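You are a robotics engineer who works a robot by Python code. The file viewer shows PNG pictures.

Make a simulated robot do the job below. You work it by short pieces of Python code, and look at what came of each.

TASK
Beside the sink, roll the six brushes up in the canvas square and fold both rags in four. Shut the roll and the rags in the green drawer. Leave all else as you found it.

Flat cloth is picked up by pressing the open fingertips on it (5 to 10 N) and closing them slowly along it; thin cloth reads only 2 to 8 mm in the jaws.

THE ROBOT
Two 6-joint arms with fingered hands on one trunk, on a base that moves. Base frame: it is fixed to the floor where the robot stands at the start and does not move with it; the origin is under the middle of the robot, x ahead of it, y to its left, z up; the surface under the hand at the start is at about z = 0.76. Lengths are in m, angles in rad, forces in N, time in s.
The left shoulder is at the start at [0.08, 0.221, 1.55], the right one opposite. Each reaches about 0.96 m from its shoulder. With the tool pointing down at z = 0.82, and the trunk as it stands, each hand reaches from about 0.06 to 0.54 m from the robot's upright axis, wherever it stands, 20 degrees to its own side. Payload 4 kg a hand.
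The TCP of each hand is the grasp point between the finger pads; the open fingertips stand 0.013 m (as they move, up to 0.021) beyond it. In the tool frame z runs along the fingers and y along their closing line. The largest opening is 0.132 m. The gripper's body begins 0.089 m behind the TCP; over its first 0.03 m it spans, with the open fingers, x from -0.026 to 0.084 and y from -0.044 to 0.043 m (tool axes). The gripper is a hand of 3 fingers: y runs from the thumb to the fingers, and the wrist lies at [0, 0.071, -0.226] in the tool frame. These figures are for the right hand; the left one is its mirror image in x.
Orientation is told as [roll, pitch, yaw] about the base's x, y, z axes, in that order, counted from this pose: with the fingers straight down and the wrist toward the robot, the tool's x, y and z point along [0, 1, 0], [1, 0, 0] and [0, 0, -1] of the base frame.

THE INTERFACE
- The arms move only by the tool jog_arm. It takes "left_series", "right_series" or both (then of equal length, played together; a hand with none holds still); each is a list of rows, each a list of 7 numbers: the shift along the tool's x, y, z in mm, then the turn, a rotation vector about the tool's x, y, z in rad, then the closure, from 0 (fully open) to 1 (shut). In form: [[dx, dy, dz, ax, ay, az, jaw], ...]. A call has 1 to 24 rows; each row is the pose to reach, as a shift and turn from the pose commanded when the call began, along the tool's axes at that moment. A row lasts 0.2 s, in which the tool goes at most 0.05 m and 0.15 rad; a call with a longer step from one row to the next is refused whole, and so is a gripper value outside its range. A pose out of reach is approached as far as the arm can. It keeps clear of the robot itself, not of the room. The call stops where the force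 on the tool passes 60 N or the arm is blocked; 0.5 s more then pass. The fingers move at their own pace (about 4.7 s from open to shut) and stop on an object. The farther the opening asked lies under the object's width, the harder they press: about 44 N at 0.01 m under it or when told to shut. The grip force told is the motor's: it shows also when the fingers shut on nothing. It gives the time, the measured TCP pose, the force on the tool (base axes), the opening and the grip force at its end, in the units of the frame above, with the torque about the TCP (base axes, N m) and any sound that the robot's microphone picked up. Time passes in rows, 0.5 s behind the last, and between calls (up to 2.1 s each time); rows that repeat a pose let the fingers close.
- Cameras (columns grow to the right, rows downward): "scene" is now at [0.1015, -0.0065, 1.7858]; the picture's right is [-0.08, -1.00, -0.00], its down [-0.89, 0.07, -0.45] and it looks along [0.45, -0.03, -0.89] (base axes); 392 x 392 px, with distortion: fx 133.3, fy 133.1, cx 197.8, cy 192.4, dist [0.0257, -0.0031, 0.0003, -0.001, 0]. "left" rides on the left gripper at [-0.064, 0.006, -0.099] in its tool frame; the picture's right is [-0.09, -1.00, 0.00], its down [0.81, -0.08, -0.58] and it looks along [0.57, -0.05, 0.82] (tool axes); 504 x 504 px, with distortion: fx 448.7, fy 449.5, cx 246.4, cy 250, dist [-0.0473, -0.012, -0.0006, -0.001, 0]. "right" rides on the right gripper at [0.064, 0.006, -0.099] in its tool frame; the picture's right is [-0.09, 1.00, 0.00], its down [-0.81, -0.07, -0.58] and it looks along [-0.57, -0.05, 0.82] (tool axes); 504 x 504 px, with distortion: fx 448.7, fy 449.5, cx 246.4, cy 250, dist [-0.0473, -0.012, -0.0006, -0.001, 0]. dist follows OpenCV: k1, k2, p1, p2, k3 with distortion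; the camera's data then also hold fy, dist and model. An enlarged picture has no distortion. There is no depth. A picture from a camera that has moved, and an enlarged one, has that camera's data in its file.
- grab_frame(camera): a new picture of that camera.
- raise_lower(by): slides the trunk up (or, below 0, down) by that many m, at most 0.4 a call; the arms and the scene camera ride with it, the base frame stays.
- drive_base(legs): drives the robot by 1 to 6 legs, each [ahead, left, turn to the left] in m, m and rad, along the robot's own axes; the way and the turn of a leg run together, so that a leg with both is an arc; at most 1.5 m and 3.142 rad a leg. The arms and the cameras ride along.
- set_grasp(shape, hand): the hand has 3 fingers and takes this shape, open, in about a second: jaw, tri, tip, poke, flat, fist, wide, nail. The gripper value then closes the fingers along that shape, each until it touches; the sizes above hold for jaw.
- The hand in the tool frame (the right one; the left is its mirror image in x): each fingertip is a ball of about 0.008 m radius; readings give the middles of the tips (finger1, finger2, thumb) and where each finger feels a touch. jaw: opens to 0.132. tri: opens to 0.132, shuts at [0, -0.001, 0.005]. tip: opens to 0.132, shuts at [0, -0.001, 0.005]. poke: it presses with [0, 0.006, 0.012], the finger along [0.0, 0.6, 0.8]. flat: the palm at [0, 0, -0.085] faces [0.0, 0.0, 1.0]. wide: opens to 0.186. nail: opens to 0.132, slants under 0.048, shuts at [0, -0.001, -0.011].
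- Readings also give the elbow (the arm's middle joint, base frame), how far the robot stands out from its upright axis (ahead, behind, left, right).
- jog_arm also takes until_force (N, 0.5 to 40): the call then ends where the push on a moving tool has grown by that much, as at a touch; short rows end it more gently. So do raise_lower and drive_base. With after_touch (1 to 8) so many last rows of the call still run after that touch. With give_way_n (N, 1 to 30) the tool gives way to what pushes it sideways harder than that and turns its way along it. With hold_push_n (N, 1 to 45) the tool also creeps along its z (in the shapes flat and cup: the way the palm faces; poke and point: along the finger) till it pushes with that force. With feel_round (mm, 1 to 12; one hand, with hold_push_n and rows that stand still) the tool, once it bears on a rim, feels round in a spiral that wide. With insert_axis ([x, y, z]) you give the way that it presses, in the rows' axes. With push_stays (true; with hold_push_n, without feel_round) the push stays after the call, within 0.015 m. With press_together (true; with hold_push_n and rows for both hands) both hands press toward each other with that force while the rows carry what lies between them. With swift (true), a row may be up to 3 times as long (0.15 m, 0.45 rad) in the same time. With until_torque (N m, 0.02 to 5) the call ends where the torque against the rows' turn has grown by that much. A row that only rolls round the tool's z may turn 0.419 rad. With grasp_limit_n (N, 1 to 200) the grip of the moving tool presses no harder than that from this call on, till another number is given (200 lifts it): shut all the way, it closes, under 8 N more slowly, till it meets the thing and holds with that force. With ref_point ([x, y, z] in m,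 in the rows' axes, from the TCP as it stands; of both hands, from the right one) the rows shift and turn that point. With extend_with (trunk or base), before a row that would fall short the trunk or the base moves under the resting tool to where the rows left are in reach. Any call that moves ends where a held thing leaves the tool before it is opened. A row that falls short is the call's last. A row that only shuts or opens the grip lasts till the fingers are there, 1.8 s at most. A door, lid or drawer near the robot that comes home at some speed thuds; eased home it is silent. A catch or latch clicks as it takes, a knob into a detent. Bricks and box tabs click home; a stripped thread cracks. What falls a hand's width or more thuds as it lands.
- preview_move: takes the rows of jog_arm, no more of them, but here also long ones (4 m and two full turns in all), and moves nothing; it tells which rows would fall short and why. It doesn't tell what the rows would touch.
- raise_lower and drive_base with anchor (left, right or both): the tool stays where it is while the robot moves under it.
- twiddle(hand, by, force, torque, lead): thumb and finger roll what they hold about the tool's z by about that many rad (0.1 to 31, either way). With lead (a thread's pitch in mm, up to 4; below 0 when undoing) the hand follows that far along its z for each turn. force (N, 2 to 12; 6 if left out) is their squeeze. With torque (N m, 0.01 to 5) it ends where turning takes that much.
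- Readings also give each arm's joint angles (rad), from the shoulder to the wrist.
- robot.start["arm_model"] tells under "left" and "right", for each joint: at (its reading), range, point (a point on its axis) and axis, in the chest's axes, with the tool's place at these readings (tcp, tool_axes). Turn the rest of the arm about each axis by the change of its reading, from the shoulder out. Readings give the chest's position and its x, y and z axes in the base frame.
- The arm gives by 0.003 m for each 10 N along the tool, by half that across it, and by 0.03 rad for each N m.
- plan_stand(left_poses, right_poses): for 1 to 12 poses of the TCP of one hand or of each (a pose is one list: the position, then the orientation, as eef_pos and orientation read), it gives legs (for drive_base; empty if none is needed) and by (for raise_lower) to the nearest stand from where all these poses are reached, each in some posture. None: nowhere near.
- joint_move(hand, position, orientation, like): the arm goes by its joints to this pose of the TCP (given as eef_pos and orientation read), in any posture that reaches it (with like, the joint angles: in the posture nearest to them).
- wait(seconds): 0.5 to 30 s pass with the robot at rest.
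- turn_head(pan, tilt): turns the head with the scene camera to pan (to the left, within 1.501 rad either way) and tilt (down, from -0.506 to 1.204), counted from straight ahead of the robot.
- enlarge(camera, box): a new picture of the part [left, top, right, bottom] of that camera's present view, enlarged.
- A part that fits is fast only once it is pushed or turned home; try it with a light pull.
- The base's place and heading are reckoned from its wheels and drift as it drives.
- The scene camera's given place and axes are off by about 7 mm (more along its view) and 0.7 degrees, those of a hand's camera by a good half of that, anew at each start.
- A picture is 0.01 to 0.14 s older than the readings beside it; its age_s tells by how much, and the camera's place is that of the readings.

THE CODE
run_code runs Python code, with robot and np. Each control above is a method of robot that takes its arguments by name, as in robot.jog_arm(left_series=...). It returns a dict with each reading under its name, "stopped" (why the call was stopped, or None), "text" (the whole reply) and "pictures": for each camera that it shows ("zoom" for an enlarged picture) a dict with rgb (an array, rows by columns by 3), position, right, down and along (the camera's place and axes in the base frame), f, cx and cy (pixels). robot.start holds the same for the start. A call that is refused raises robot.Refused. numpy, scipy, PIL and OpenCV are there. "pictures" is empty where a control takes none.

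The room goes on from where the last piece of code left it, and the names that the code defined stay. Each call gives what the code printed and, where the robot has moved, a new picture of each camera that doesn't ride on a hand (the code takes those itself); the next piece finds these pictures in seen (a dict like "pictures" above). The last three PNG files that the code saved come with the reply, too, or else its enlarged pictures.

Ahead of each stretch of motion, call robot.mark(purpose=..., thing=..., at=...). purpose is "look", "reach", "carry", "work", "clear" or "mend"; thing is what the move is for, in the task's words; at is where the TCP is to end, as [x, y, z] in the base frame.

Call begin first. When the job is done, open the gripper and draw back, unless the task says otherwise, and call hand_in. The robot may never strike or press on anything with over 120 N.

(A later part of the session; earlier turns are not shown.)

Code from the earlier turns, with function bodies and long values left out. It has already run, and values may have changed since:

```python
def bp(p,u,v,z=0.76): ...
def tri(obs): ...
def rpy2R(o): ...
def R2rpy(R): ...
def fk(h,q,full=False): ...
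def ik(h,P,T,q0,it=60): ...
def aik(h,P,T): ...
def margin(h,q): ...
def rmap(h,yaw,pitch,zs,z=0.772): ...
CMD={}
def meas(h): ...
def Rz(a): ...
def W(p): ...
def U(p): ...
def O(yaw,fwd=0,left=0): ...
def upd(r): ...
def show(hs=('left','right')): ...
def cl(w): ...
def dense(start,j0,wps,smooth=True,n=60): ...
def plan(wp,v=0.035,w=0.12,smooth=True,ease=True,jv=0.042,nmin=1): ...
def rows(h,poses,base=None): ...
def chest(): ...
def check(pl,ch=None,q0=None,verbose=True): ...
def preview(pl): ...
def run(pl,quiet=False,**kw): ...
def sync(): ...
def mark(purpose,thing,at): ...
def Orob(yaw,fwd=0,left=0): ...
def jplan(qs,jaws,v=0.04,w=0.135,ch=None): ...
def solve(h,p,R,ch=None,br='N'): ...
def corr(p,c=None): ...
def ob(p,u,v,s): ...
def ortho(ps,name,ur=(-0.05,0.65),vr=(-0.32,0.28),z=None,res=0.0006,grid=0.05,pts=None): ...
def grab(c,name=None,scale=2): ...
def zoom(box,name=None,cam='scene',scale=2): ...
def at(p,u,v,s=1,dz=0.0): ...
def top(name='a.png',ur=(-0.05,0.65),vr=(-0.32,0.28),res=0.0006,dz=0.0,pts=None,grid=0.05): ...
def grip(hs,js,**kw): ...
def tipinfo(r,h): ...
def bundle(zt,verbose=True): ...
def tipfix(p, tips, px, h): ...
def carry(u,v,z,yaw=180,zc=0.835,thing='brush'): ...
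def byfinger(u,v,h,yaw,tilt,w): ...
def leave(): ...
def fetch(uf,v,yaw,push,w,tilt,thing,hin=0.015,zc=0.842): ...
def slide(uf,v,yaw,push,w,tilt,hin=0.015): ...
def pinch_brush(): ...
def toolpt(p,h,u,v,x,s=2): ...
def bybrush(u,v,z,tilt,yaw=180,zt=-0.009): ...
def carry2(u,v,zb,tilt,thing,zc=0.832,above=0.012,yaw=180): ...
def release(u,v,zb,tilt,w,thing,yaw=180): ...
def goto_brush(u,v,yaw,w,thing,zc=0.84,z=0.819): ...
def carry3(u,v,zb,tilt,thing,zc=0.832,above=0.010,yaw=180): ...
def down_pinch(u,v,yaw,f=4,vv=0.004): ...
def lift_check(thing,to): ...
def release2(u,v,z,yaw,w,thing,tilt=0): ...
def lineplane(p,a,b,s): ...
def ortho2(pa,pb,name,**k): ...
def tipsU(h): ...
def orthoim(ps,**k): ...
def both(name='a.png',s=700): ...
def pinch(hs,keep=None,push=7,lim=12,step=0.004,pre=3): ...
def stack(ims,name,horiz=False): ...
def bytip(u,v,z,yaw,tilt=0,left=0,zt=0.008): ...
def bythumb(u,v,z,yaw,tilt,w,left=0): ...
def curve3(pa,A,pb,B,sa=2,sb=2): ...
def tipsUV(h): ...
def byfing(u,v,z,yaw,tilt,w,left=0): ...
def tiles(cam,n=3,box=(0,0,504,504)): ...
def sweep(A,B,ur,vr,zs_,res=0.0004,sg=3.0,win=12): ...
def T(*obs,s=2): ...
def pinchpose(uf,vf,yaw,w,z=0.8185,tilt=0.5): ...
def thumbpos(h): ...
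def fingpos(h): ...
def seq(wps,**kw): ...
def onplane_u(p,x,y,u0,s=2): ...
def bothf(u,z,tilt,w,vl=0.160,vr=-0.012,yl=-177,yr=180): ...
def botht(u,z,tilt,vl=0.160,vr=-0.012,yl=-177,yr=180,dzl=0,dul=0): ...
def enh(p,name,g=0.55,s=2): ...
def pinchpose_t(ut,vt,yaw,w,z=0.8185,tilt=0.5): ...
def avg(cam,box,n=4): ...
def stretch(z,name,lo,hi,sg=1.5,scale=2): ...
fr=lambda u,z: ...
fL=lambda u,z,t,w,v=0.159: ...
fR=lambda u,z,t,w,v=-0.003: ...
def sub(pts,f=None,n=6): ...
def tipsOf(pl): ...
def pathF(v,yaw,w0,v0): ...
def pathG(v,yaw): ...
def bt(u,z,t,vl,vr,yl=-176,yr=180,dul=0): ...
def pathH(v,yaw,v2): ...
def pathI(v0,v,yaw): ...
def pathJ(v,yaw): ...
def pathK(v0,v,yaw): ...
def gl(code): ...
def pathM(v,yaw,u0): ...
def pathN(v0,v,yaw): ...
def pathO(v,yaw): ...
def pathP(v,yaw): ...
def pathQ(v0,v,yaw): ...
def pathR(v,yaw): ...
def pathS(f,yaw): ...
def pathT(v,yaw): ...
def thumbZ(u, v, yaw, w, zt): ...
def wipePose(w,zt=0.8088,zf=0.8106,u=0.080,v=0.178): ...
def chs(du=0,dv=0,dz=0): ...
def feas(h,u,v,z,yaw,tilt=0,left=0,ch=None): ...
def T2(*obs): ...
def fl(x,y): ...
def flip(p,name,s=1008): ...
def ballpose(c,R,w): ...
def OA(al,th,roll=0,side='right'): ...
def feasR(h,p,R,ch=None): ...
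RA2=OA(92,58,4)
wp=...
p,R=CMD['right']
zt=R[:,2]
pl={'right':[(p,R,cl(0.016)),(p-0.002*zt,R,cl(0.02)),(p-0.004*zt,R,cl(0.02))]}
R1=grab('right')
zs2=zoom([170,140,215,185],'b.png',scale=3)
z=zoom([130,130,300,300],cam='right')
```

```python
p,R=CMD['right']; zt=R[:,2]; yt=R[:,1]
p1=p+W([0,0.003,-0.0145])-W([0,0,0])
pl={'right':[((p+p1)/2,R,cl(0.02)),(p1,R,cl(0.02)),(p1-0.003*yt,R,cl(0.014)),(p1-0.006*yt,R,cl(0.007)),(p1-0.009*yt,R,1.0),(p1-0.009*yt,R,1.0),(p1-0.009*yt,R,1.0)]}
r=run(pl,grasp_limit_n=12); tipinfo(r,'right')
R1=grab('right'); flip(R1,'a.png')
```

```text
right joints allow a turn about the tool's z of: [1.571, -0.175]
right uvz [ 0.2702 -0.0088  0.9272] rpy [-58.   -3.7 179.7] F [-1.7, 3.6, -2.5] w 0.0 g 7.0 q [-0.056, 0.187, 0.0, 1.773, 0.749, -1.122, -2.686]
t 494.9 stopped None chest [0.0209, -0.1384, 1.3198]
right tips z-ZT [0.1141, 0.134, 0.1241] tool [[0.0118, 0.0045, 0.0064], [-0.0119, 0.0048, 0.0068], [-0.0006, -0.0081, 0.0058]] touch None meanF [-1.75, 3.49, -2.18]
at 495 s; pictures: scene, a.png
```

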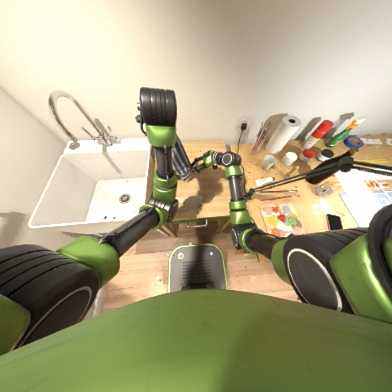

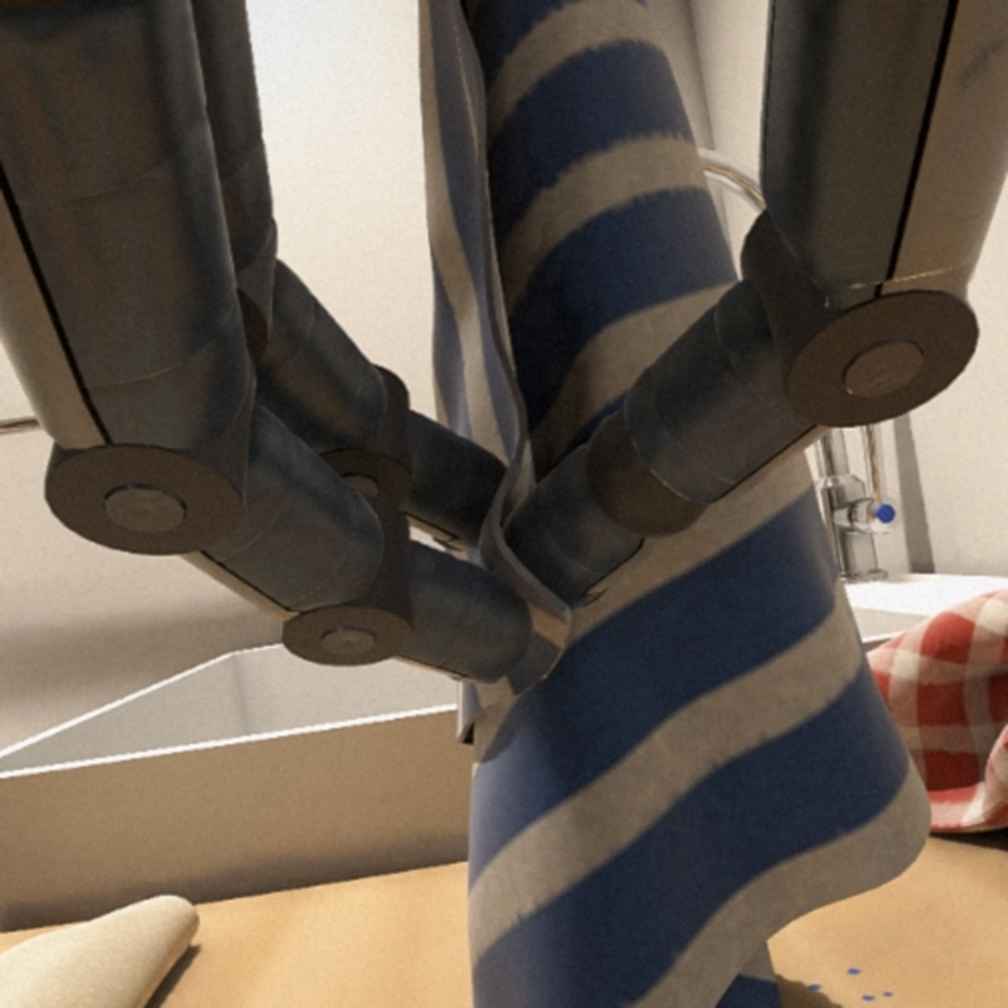

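```python
mark('carry','blue rag',W([0.235,-0.176,1.10]))
wp={'left':[(W([0.258,0.075,1.148]),O(191,24,0),1.0),(W([0.235,0.072,1.10]),O(188,25,0),1.0)],
    'right':[(W([0.252,-0.118,1.005]),O(170,14,28),1.0),(W([0.235,-0.176,1.10]),O(168,25,0),1.0)]}
pl=plan(wp,v=0.03); res=check(pl)
print([round(float(np.linalg.norm(a[0]-b[0])),3) for a,b in zip(pl['left'],pl['right'])])
r=run(pl)
zs=zoom([150,120,240,210],'a.png',scale=3)
L,Rr=both('b.png')
```

```text
left 11 rows; maxerr 0.0001 bad [] maxdq 0.04 minmargin 0.12 qend [-0.47  0.36  0.    2.35 -0.51 -1.63 -2.84] elbow zmin 0.98
right 11 rows; maxerr 0.0000 bad [] maxdq 0.11 minmargin 0.09 qend [-0.2   0.31  0.    2.44 -0.31 -1.64 -2.92] elbow zmin 0.96
min wrist dist 0.223
[0.253, 0.25, 0.246, 0.243, 0.241, 0.24, 0.239, 0.239, 0.241, 0.245, 0.248]
left joints allow a turn about the tool's z of: [0.175, -0.873] | right joints allow a turn about the tool's z of: [0.873, 0.0]
left uvz [0.2352 0.0725 1.0994] rpy [   3.6   24.6 -171.1] F [-0.4, 0.5, 0.5] w 0.0 g 12.0 q [-0.471, 0.353, 0.0, 2.356, -0.518, -1.639, -2.847]
right uvz [ 0.2342 -0.1759  1.1   ] rpy [ -5.7  24.1 166.5] F [-1.2, 2.0, 0.2] w 0.0 g 11.8 q [-0.201, 0.309, 0.0, 2.449, -0.312, -1.655, -2.913]
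t 498.6 stopped None chest [0.0204, -0.1383, 1.3198]
at 499 s; pictures: scene, a.png, b.png
```

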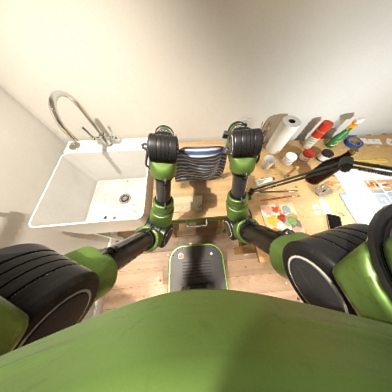

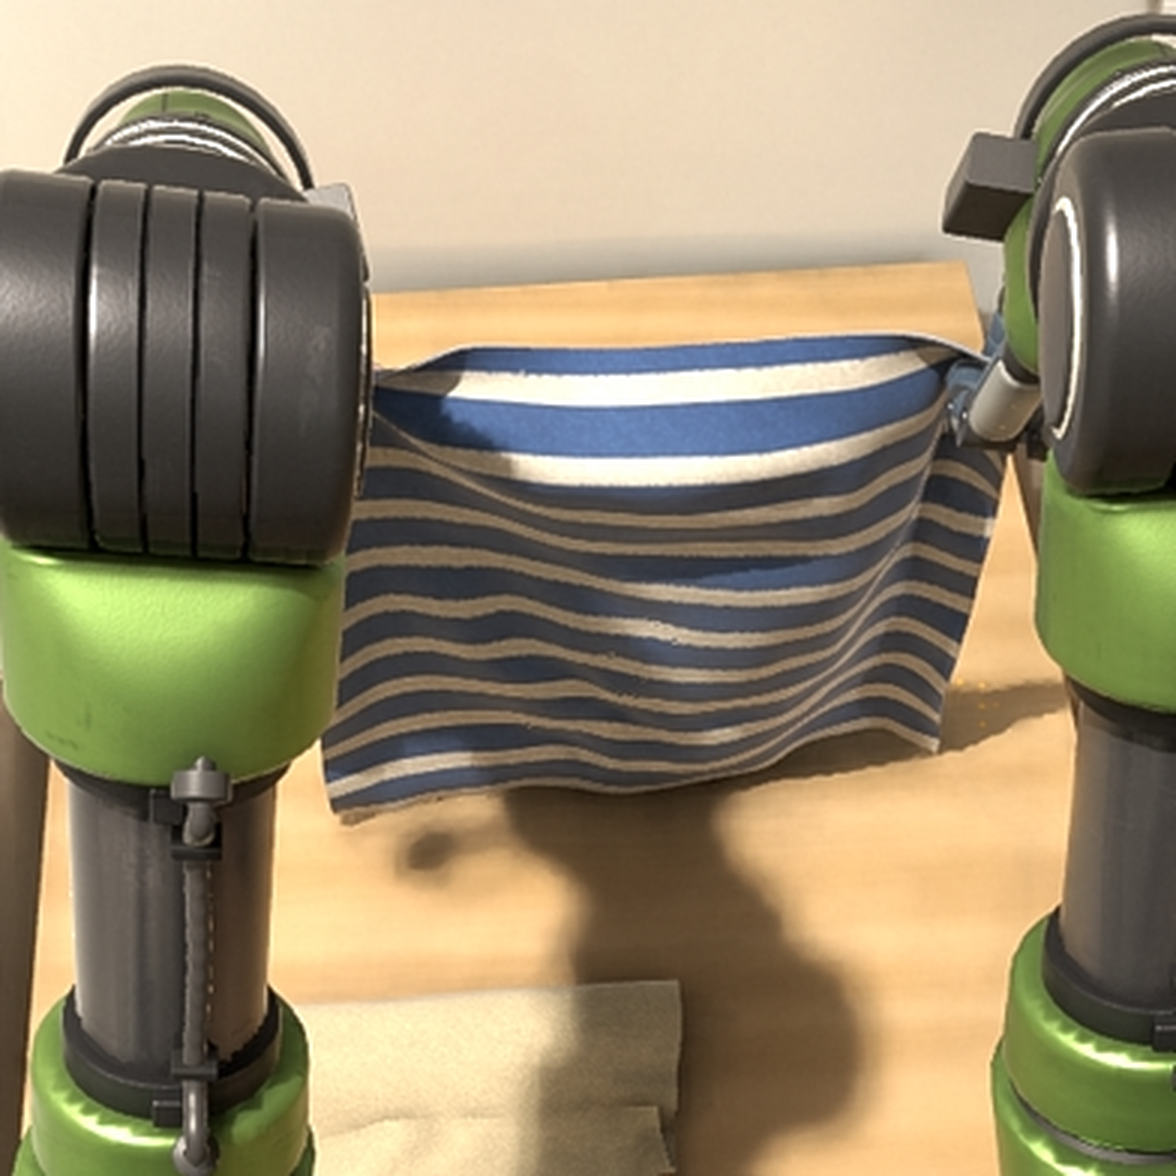

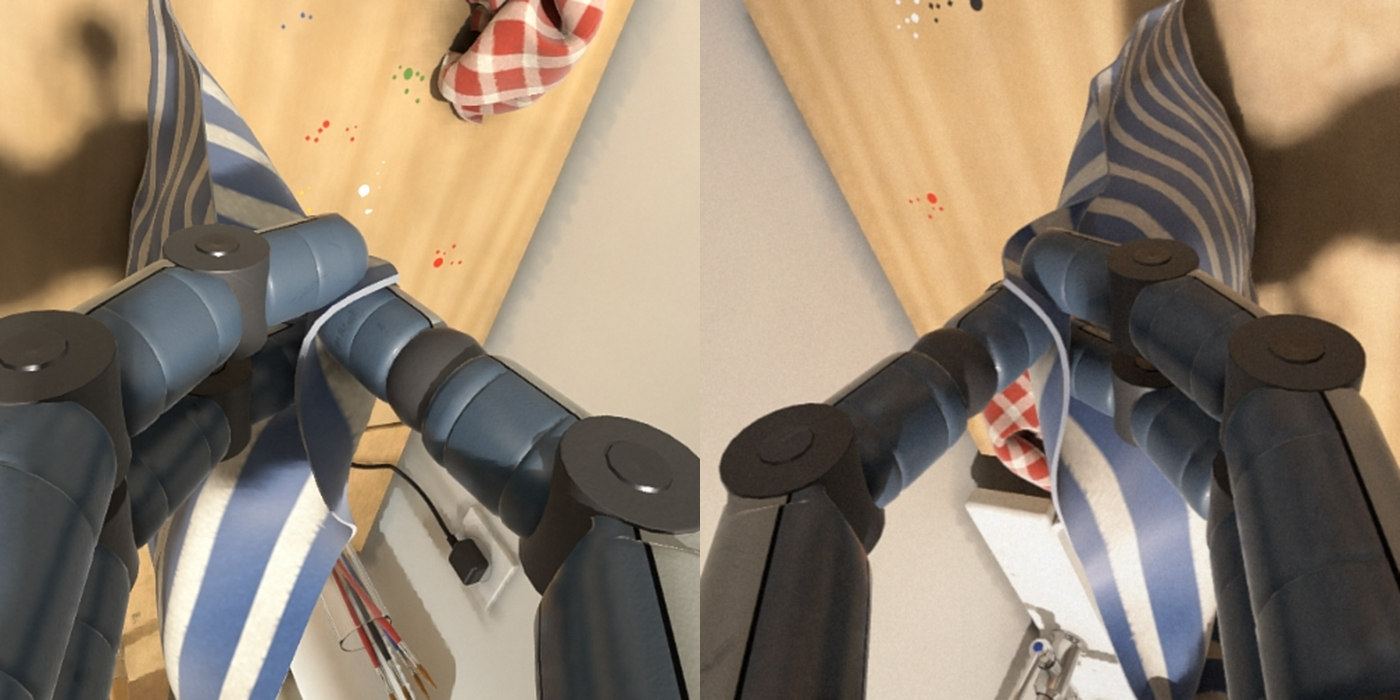

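```python
for dz in (0.005,0.012,0.02): print(dz,np.round(at(zs,333,818,3,dz),4),np.round(at(zs,935,752,3,dz),4))
def hp(u,z,t,vl=0.077,vr=-0.181,yl=187,yr=169,dul=0): return (W([u+dul,vl,z]),O(yl,t),1.0),(W([u,vr,z]),O(yr,t),1.0)
def two(pts): 
    P=[hp(*q) if isinstance(q,tuple) else hp(**q) for q in pts]; return {'left':[a for a,b in P],'right':[b for a,b in P]}
mark('work','blue rag',W([0.385,-0.181,0.955]))
wp=two([(0.27,1.083,24),(0.315,1.04,20),(0.36,0.99,14),(0.385,0.955,10)])
pl=plan(wp,v=0.022); res=check(pl)
r=run(pl)
zs=zoom([150,120,240,210],'a.png',scale=3)
L,Rr=both('b.png')
```

```text
0.005 [0.2524 0.0997 0.805 ] [ 0.2675 -0.2024  0.805 ]
0.012 [0.2481 0.0987 0.812 ] [ 0.2631 -0.2006  0.812 ]
0.02 [0.2432 0.0976 0.82  ] [ 0.258  -0.1984  0.82  ]
left 11 rows; maxerr 0.0000 bad [] maxdq 0.09 minmargin 0.16 qend [-0.29  0.53  0.    1.61 -0.31 -1.31 -2.77] elbow zmin 0.98
right 11 rows; maxerr 0.0000 bad [] maxdq 0.09 minmargin 0.08 qend [-0.11  0.49  0.    1.67 -0.21 -1.31 -2.87] elbow zmin 0.98
min wrist dist 0.227
left joints allow a turn about the tool's z of: [0.175, -1.396] | right joints allow a turn about the tool's z of: [1.396, 0.0]
left uvz [0.385  0.0776 0.9543] rpy [   1.1   10.2 -172.8] F [0.4, 0.6, -0.1] w 0.0 g 12.1 q [-0.286, 0.515, 0.0, 1.628, -0.312, -1.318, -2.773]
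right uvz [ 0.3834 -0.1814  0.955 ] rpy [ -1.8   9.7 168.7] F [-0.8, 0.5, 0.4] w 0.0 g 12.1 q [-0.113, 0.476, 0.0, 1.698, -0.213, -1.328, -2.869]
t 502.3 stopped None chest [0.0215, -0.1381, 1.3198]
at 502 s; pictures: scene, a.png, b.png
```

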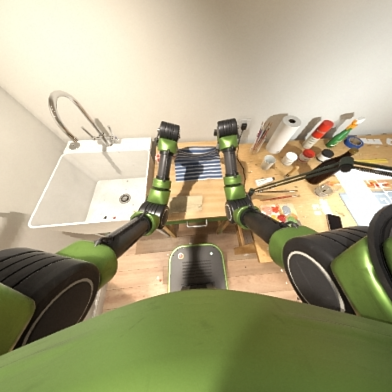

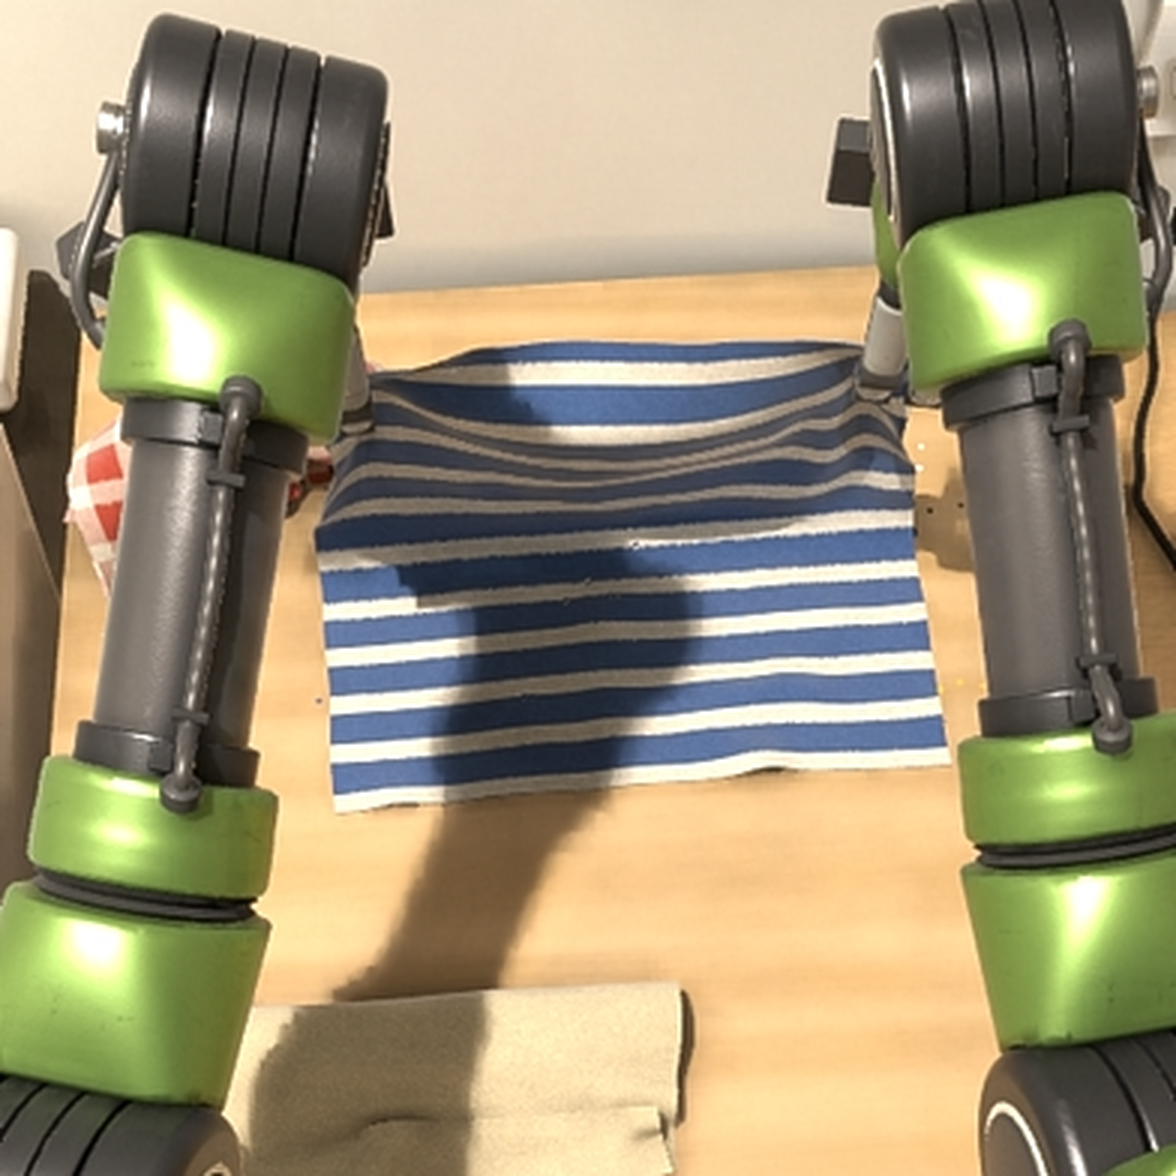

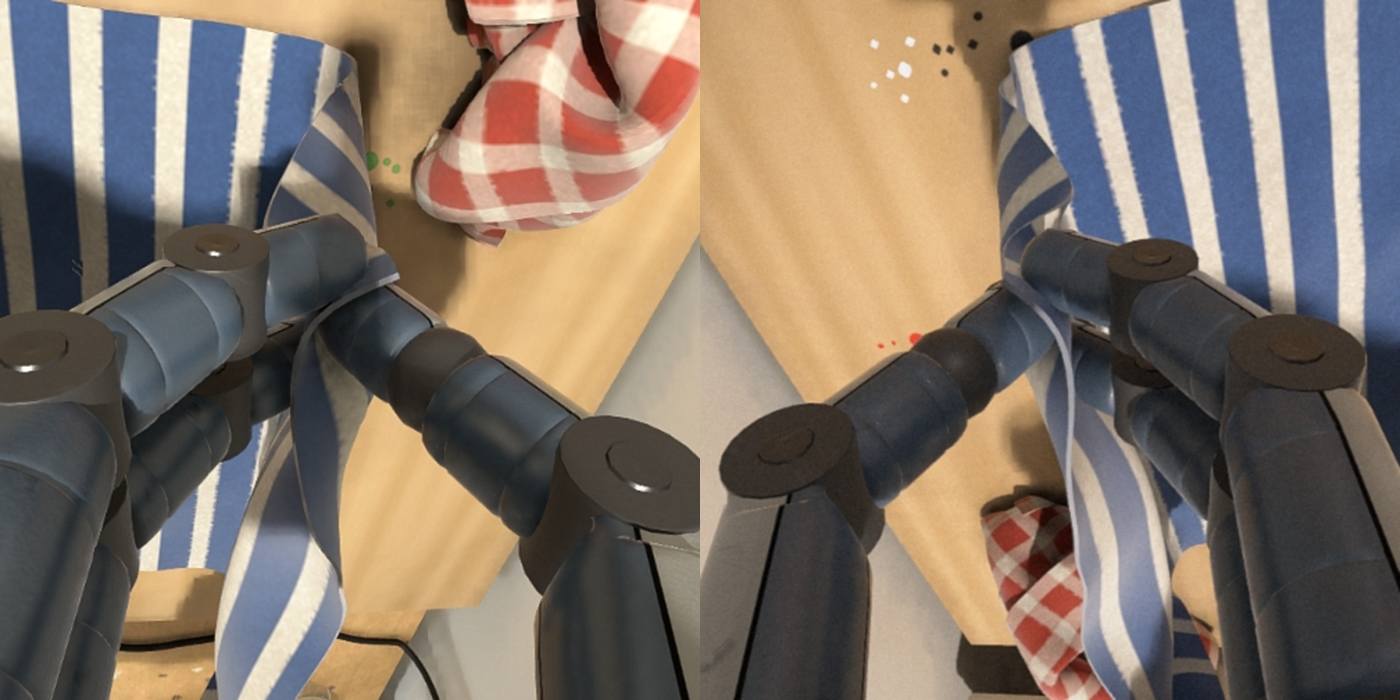

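```python
zc=zoom([170,160,228,218]); o=ortho(zc,'a.png',ur=(0.2,0.46),vr=(-0.26,0.15),z=0.802,res=0.0004,grid=0.02)
print(np.round(at(zs,335,813,3,0.002),4),np.round(at(zs,950,763,3,0.002),4))
for y in (813,762,710,664,617,573): print(np.round(at(zs,330,y,3,0.002),4))
```

```text
[0.2573 0.0991 0.802 ] [ 0.2626 -0.2096  0.802 ]
[0.2575 0.1015 0.802 ]
[0.2874 0.1014 0.802 ]
[0.3188 0.1012 0.802 ]
[0.3474 0.101  0.802 ]
[0.3775 0.1009 0.802 ]
[0.4065 0.1007 0.802 ]
at 502 s; pictures: a.png
```

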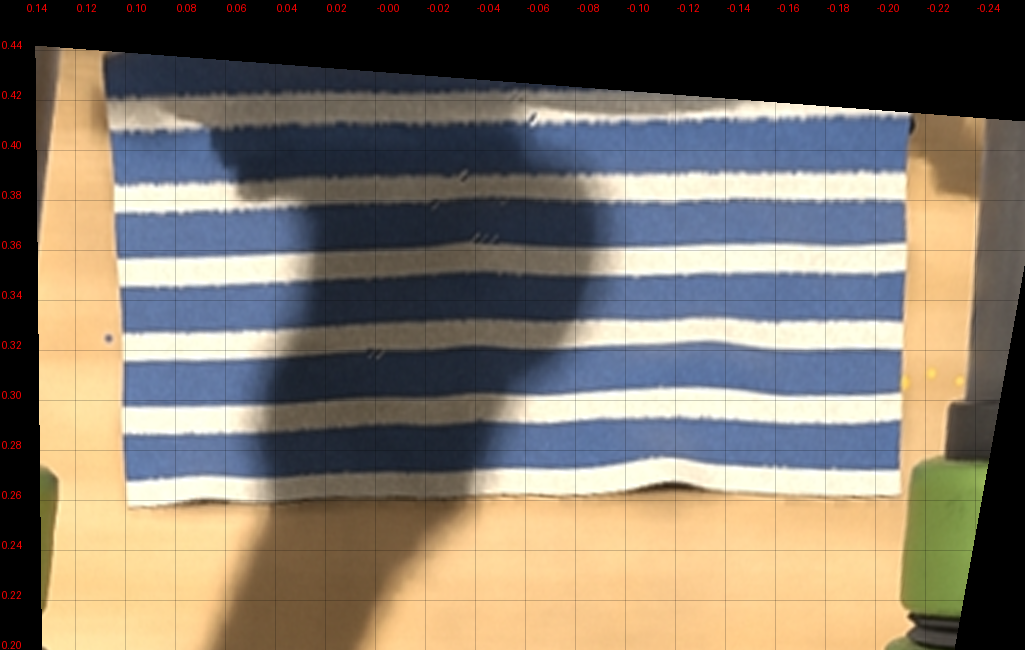

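```python
mark('work','blue rag',W([0.274,-0.19,0.826]))
kw=dict(vl=0.0815,vr=-0.190,dul=-0.005)
wp=two([dict(u=0.352,z=0.935,t=17,**kw),dict(u=0.305,z=0.885,t=26,**kw),dict(u=0.279,z=0.848,t=30,**kw),dict(u=0.273,z=0.826,t=30,**kw)])
pl=plan(wp,v=0.02); res=check(pl)
r=run(pl)
zs=zoom([160,135,240,215],'a.png',scale=3)
L,Rr=both('b.png')
```

```text
left 11 rows; maxerr 0.0002 bad [] maxdq 0.08 minmargin 0.24 qend [-0.42 -0.06  0.    1.87 -0.72 -0.77 -2.33] elbow zmin 0.94
right 11 rows; maxerr 0.0002 bad [] maxdq 0.08 minmargin 0.13 qend [-0.14 -0.11  0.    1.92 -0.42 -0.65 -2.61] elbow zmin 0.94
min wrist dist 0.239
left joints allow a turn about the tool's z of: [0.349, -1.92] | right joints allow a turn about the tool's z of: [2.094, -0.175]
left uvz [0.2683 0.0824 0.8253] rpy [   4.1   29.8 -171.7] F [-0.4, 0.4, 0.6] w 0.0 g 12.3 q [-0.419, -0.063, 0.0, 1.869, -0.717, -0.77, -2.327]
right uvz [ 0.2714 -0.1897  0.8258] rpy [ -6.2  29.2 167.3] F [-0.9, 2.2, 1.0] w 0.0 g 11.8 q [-0.145, -0.12, 0.0, 1.932, -0.428, -0.656, -2.597]
t 505.1 stopped None chest [0.0195, -0.1382, 1.3198]
at 505 s; pictures: scene, a.png, b.png
```

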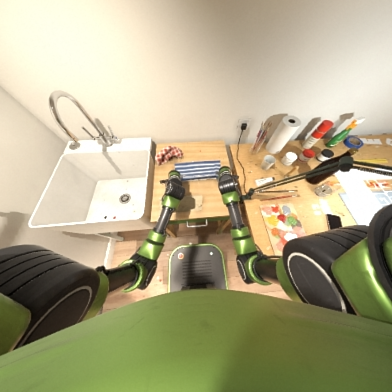

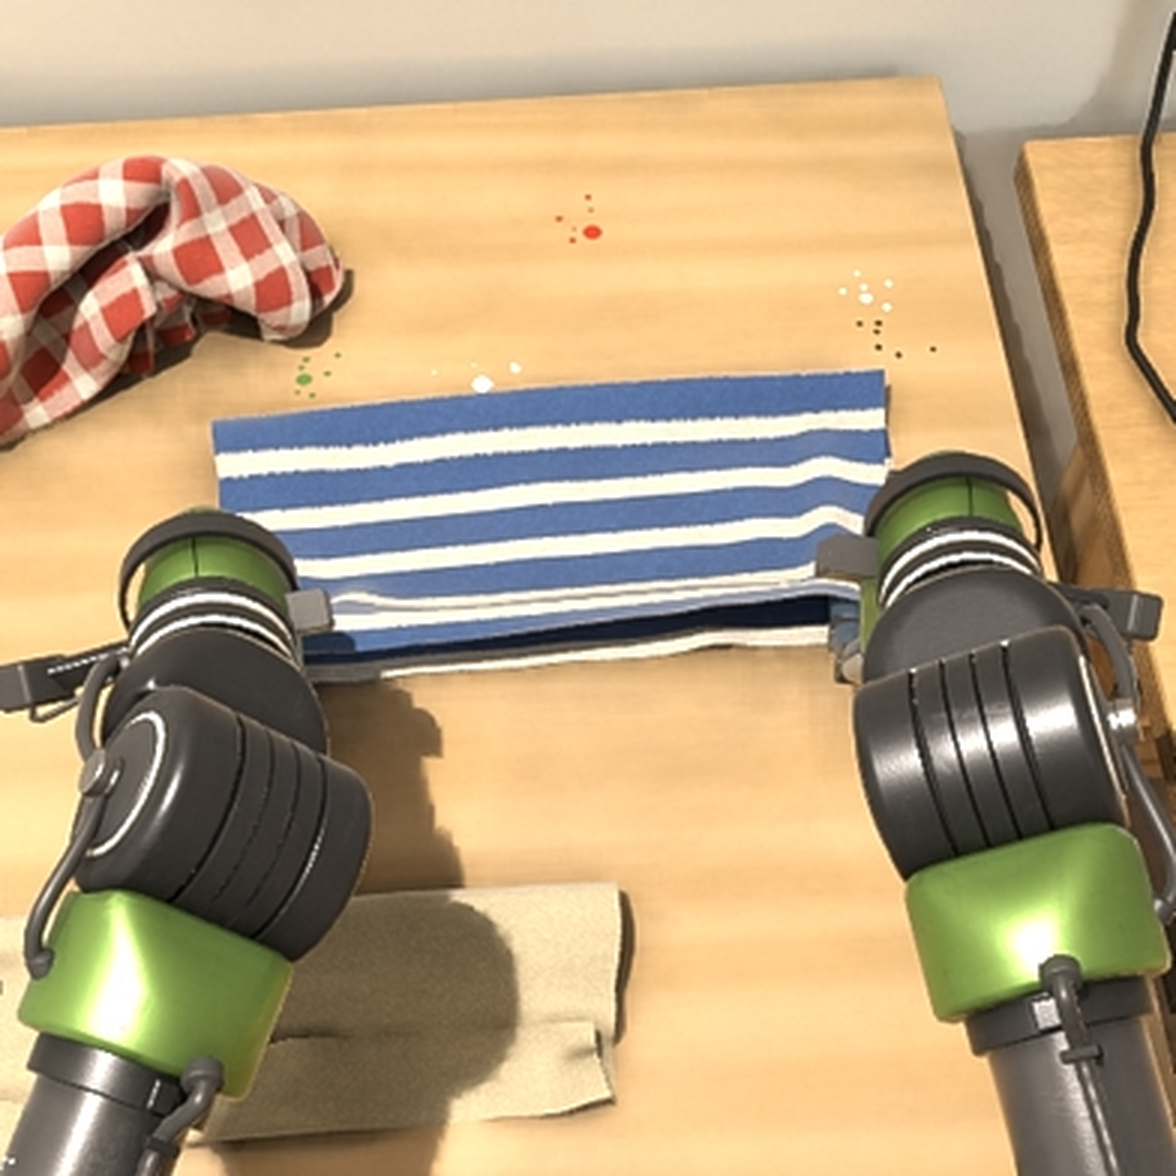

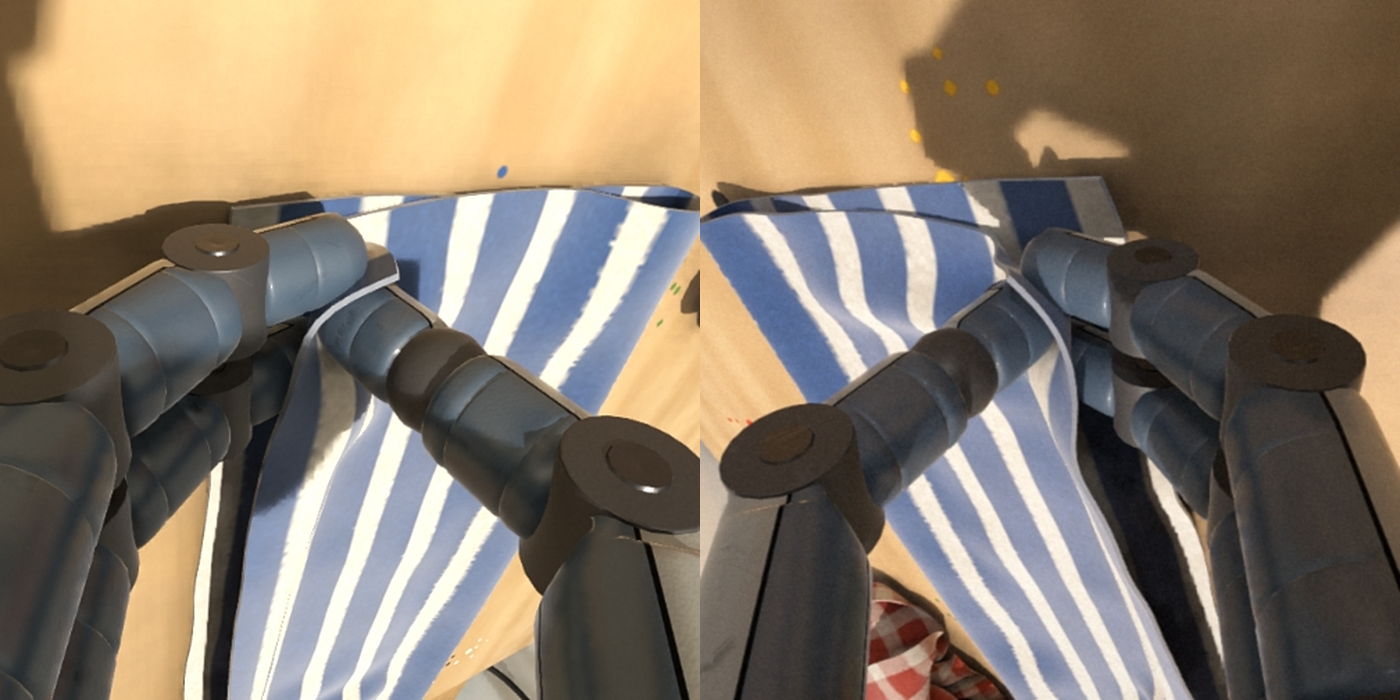

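```python
fl_=fingpos('left'); fr_=fingpos('right'); print(fl_,fr_)
mark('clear','blue rag',W([0.245,0.085,0.86]))
wp={'left':[byfing(fl_[0]-0.006,fl_[1],0.8145,187,30,0.010),byfing(fl_[0]-0.022,fl_[1],0.8135,187,30,0.028),byfing(fl_[0]-0.035,fl_[1]+0.003,0.85,187,26,0.034)],
    'right':[byfing(fr_[0]-0.006,fr_[1],0.8145,169,30,0.010),byfing(fr_[0]-0.022,fr_[1],0.8135,169,30,0.028),byfing(fr_[0]-0.035,fr_[1],0.85,169,26,0.034)]}
pl=plan(wp,v=0.015); res=check(pl)
r=run(pl)
zs=zoom([160,135,240,215],'a.png',scale=3)
L,Rr=both('b.png')
```

```text
[0.26362344 0.08052505 0.81769969] [ 0.26869909 -0.18847353  0.81774336]
left 9 rows; maxerr 0.0002 bad [] maxdq 0.07 minmargin 0.51 qend [-0.42 -0.05  0.    2.01 -0.58 -0.95 -2.5 ] elbow zmin 0.94
right 9 rows; maxerr 0.0002 bad [] maxdq 0.08 minmargin 0.27 qend [-0.13 -0.1   0.    2.06 -0.32 -0.85 -2.73] elbow zmin 0.94
min wrist dist 0.250
left joints allow a turn about the tool's z of: [0.349, -1.571] | right joints allow a turn about the tool's z of: [1.745, -0.175]
left uvz [0.2485 0.0877 0.8639] rpy [   3.3   26.  -172.2] F [0.2, 0.6, -0.2] w 0.0336 g 0.0 q [-0.415, -0.063, 0.0, 2.018, -0.583, -0.939, -2.492]
right uvz [ 0.2516 -0.1925  0.8648] rpy [ -5.5  25.4 167.6] F [-0.8, 1.7, -0.5] w 0.0336 g 0.2 q [-0.138, -0.115, 0.0, 2.077, -0.326, -0.857, -2.716]
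t 507.9 stopped None chest [0.0193, -0.1383, 1.3198]
at 508 s; pictures: scene, a.png, b.png
```

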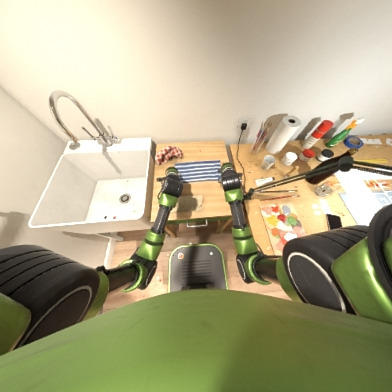

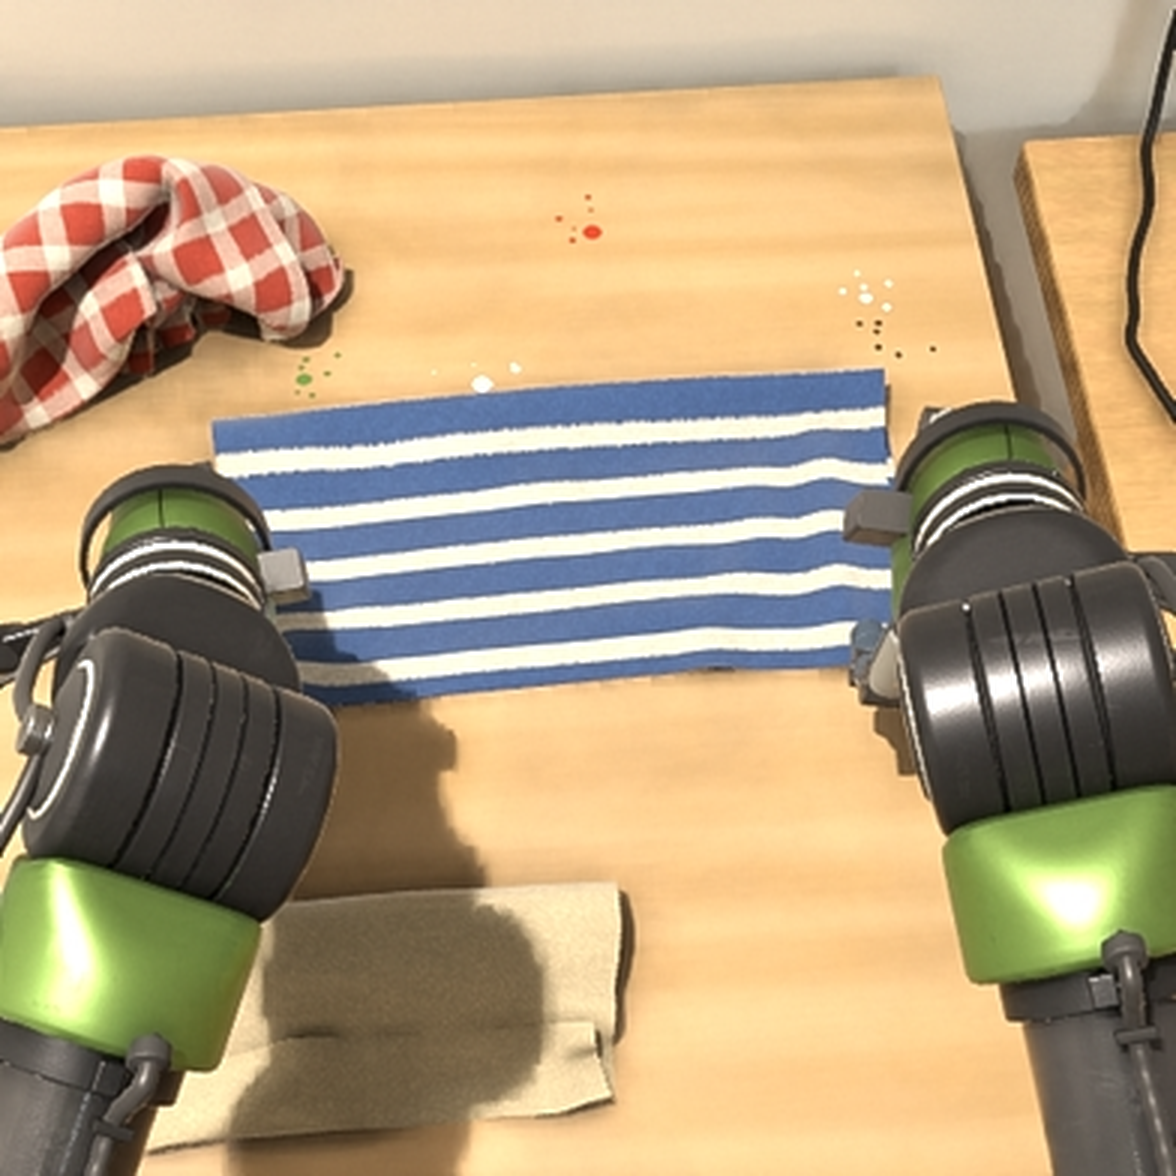

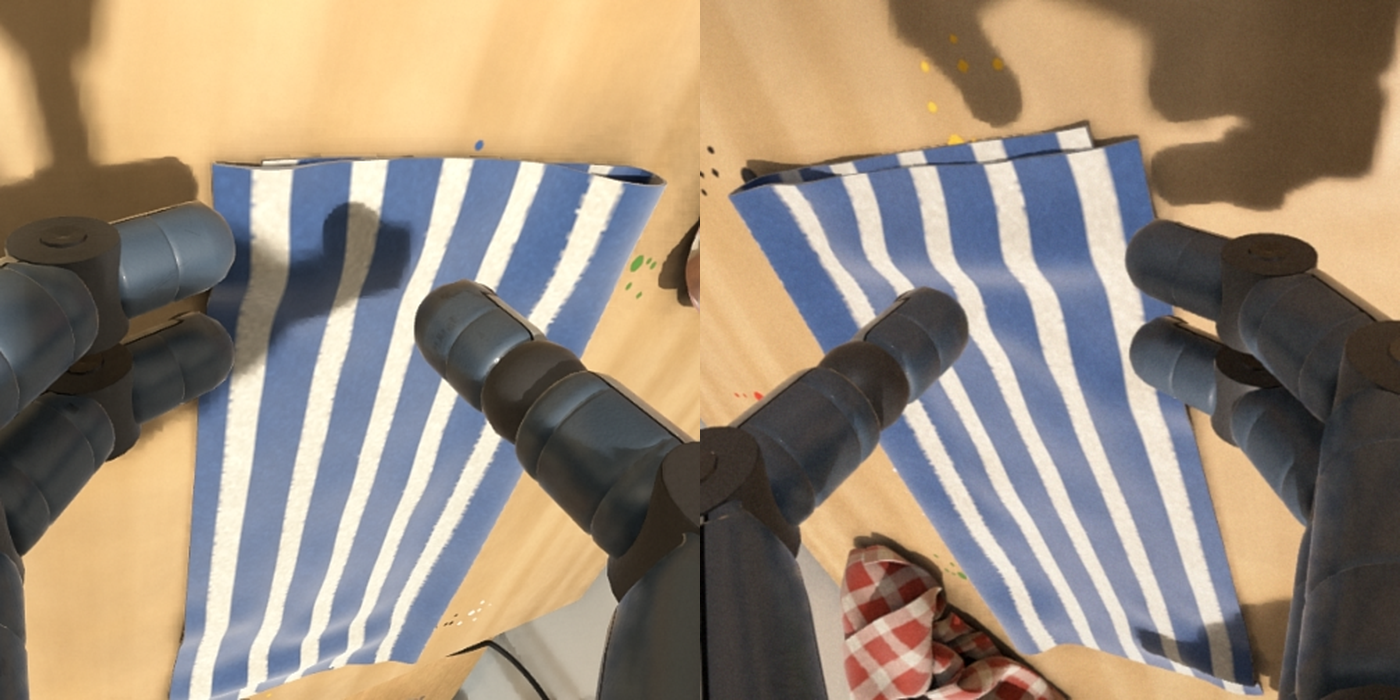

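```python
pM=(W([0.331,-0.0545,0.8205]),O(91,0),cl(0.062))
mark('reach','blue rag',pM[0])
wp={'right':[(W([0.285,-0.14,0.875]),O(135,13),cl(0.048)),(W([0.328,-0.062,0.852]),O(95,2),cl(0.062)),pM],
    'left':[(W([0.26,0.125,0.895]),O(187,26),cl(0.04)),(W([0.29,0.17,0.93]),O(188,26),cl(0.05)),(W([0.295,0.175,0.935]),O(188,26),cl(0.05))]}
pl=plan(wp,v=0.03); res=check(pl)
r=run(pl)
L,Rr=both('a.png')
ortho(Rr,'b.png',ur=(0.22,0.44),vr=(-0.17,0.06),z=0.804,res=0.0003,grid=0.02,pts=tipsU('right'))
```

```text
right 14 rows; maxerr 0.0000 bad [] maxdq 0.15 minmargin 0.11 qend [-0.4   0.69  0.    0.96 -0.68 -1.88 -1.33] elbow zmin 0.94
left 14 rows; maxerr 0.0002 bad [] maxdq 0.03 minmargin 0.17 qend [-0.15  0.07  0.    2.09 -0.26 -1.04 -2.84] elbow zmin 0.94
min wrist dist 0.219
left joints allow a turn about the tool's z of: [0.0, -1.571] | right joints allow a turn about the tool's z of: [0.175, -1.745]
right uvz [ 0.3301 -0.054   0.8206] rpy [ 0.2 -0.1 90.9] F [-0.3, 0.5, 0.5] w 0.0611 g 0.1 q [-0.407, 0.677, 0.0, 0.995, -0.677, -1.895, -1.335]
left uvz [0.2953 0.1765 0.9342] rpy [   3.9   25.7 -171. ] F [0.1, 1.0, 0.3] w 0.0486 g 0.2 q [-0.143, 0.061, 0.0, 2.103, -0.264, -1.04, -2.836]
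t 511.9 stopped None chest [0.0208, -0.1372, 1.3198]
at 512 s; pictures: scene, a.png, b.png
```

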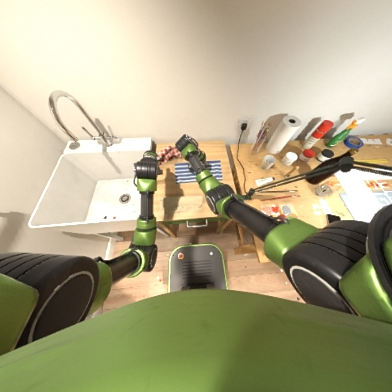

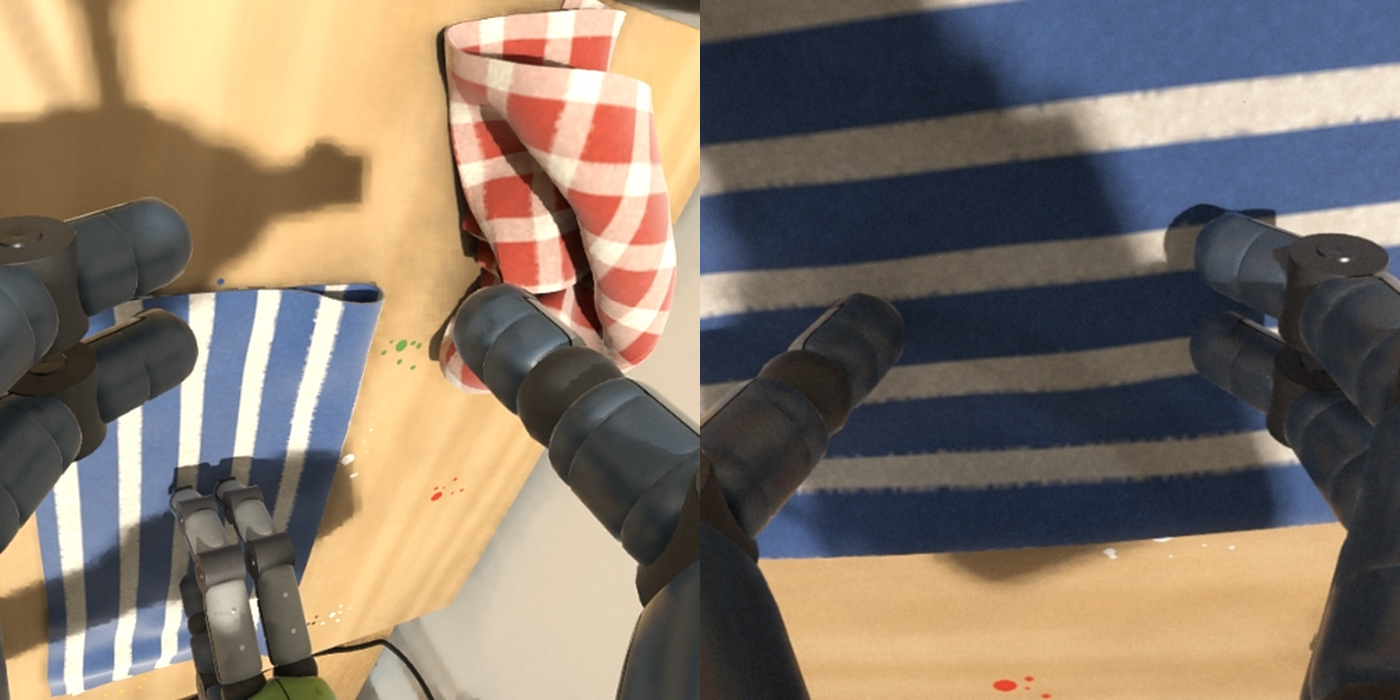

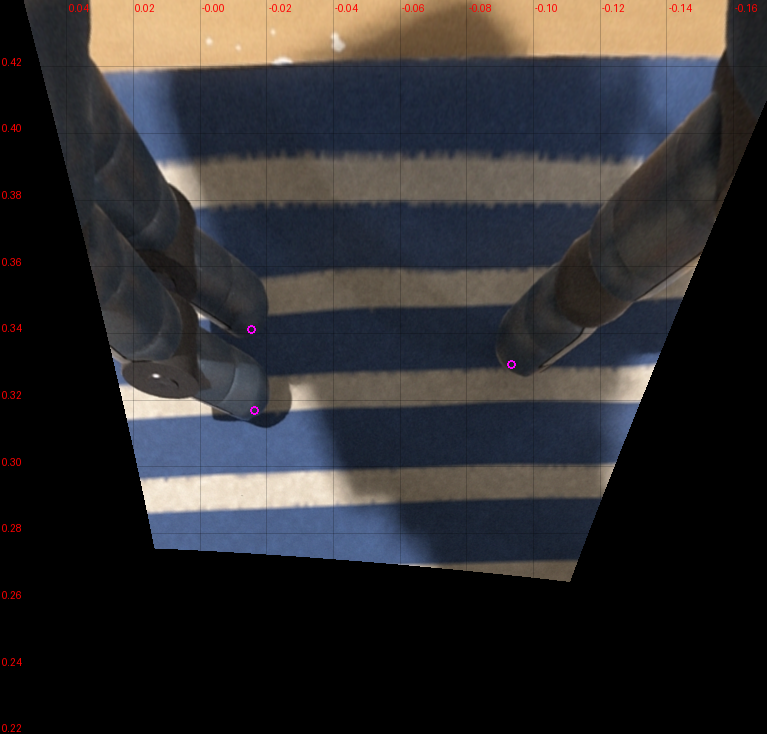

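```python
print([(z,lf,feas('right',0.33,-0.054,z,91,0,lf)) for z in (0.88,0.93,0.99) for lf in (0,10,20)])
mark('work','blue rag',W([0.33,-0.054,0.817]))
r=pinch(['right'],push=7,lim=14,step=0.005)
L,Rr=both('a.png')
z=zoom([60,230,330,500],'b.png',cam='left')
```

```text
[(0.88, 0, (-0.0, 1.06)), (0.88, 10, (0.01, 1.05)), (0.88, 20, (0.03, 1.04)), (0.93, 0, (-0.09, 1.07)), (0.93, 10, (-0.09, 1.06)), (0.93, 20, (-0.08, 1.05)), (0.99, 0, (-0.18, 1.08)), (0.99, 10, (-0.2, 1.07)), (0.99, 20, (-0.2, 1.07))]
right joints allow a turn about the tool's z of: [0.349, -1.745]
right uvz [ 0.3313 -0.0539  0.8133] rpy [ 0.1 -0.2 90.9] F [0.2, 1.0, 8.0] w 0.0122 g 13.8 q [-0.405, 0.682, 0.0, 0.963, -0.668, -1.871, -1.318]
t 518.7 stopped None chest [0.0198, -0.1371, 1.3198]
right tips z-ZT [0.0105, 0.0102, 0.0124] tool [[0.0123, 0.0104, 0.0029], [-0.0119, 0.0066, 0.0031], [0.0005, -0.0098, 0.0009]] touch None meanF [-0.35, 0.93, 5.95]
at 519 s; pictures: scene, a.png, b.png
```

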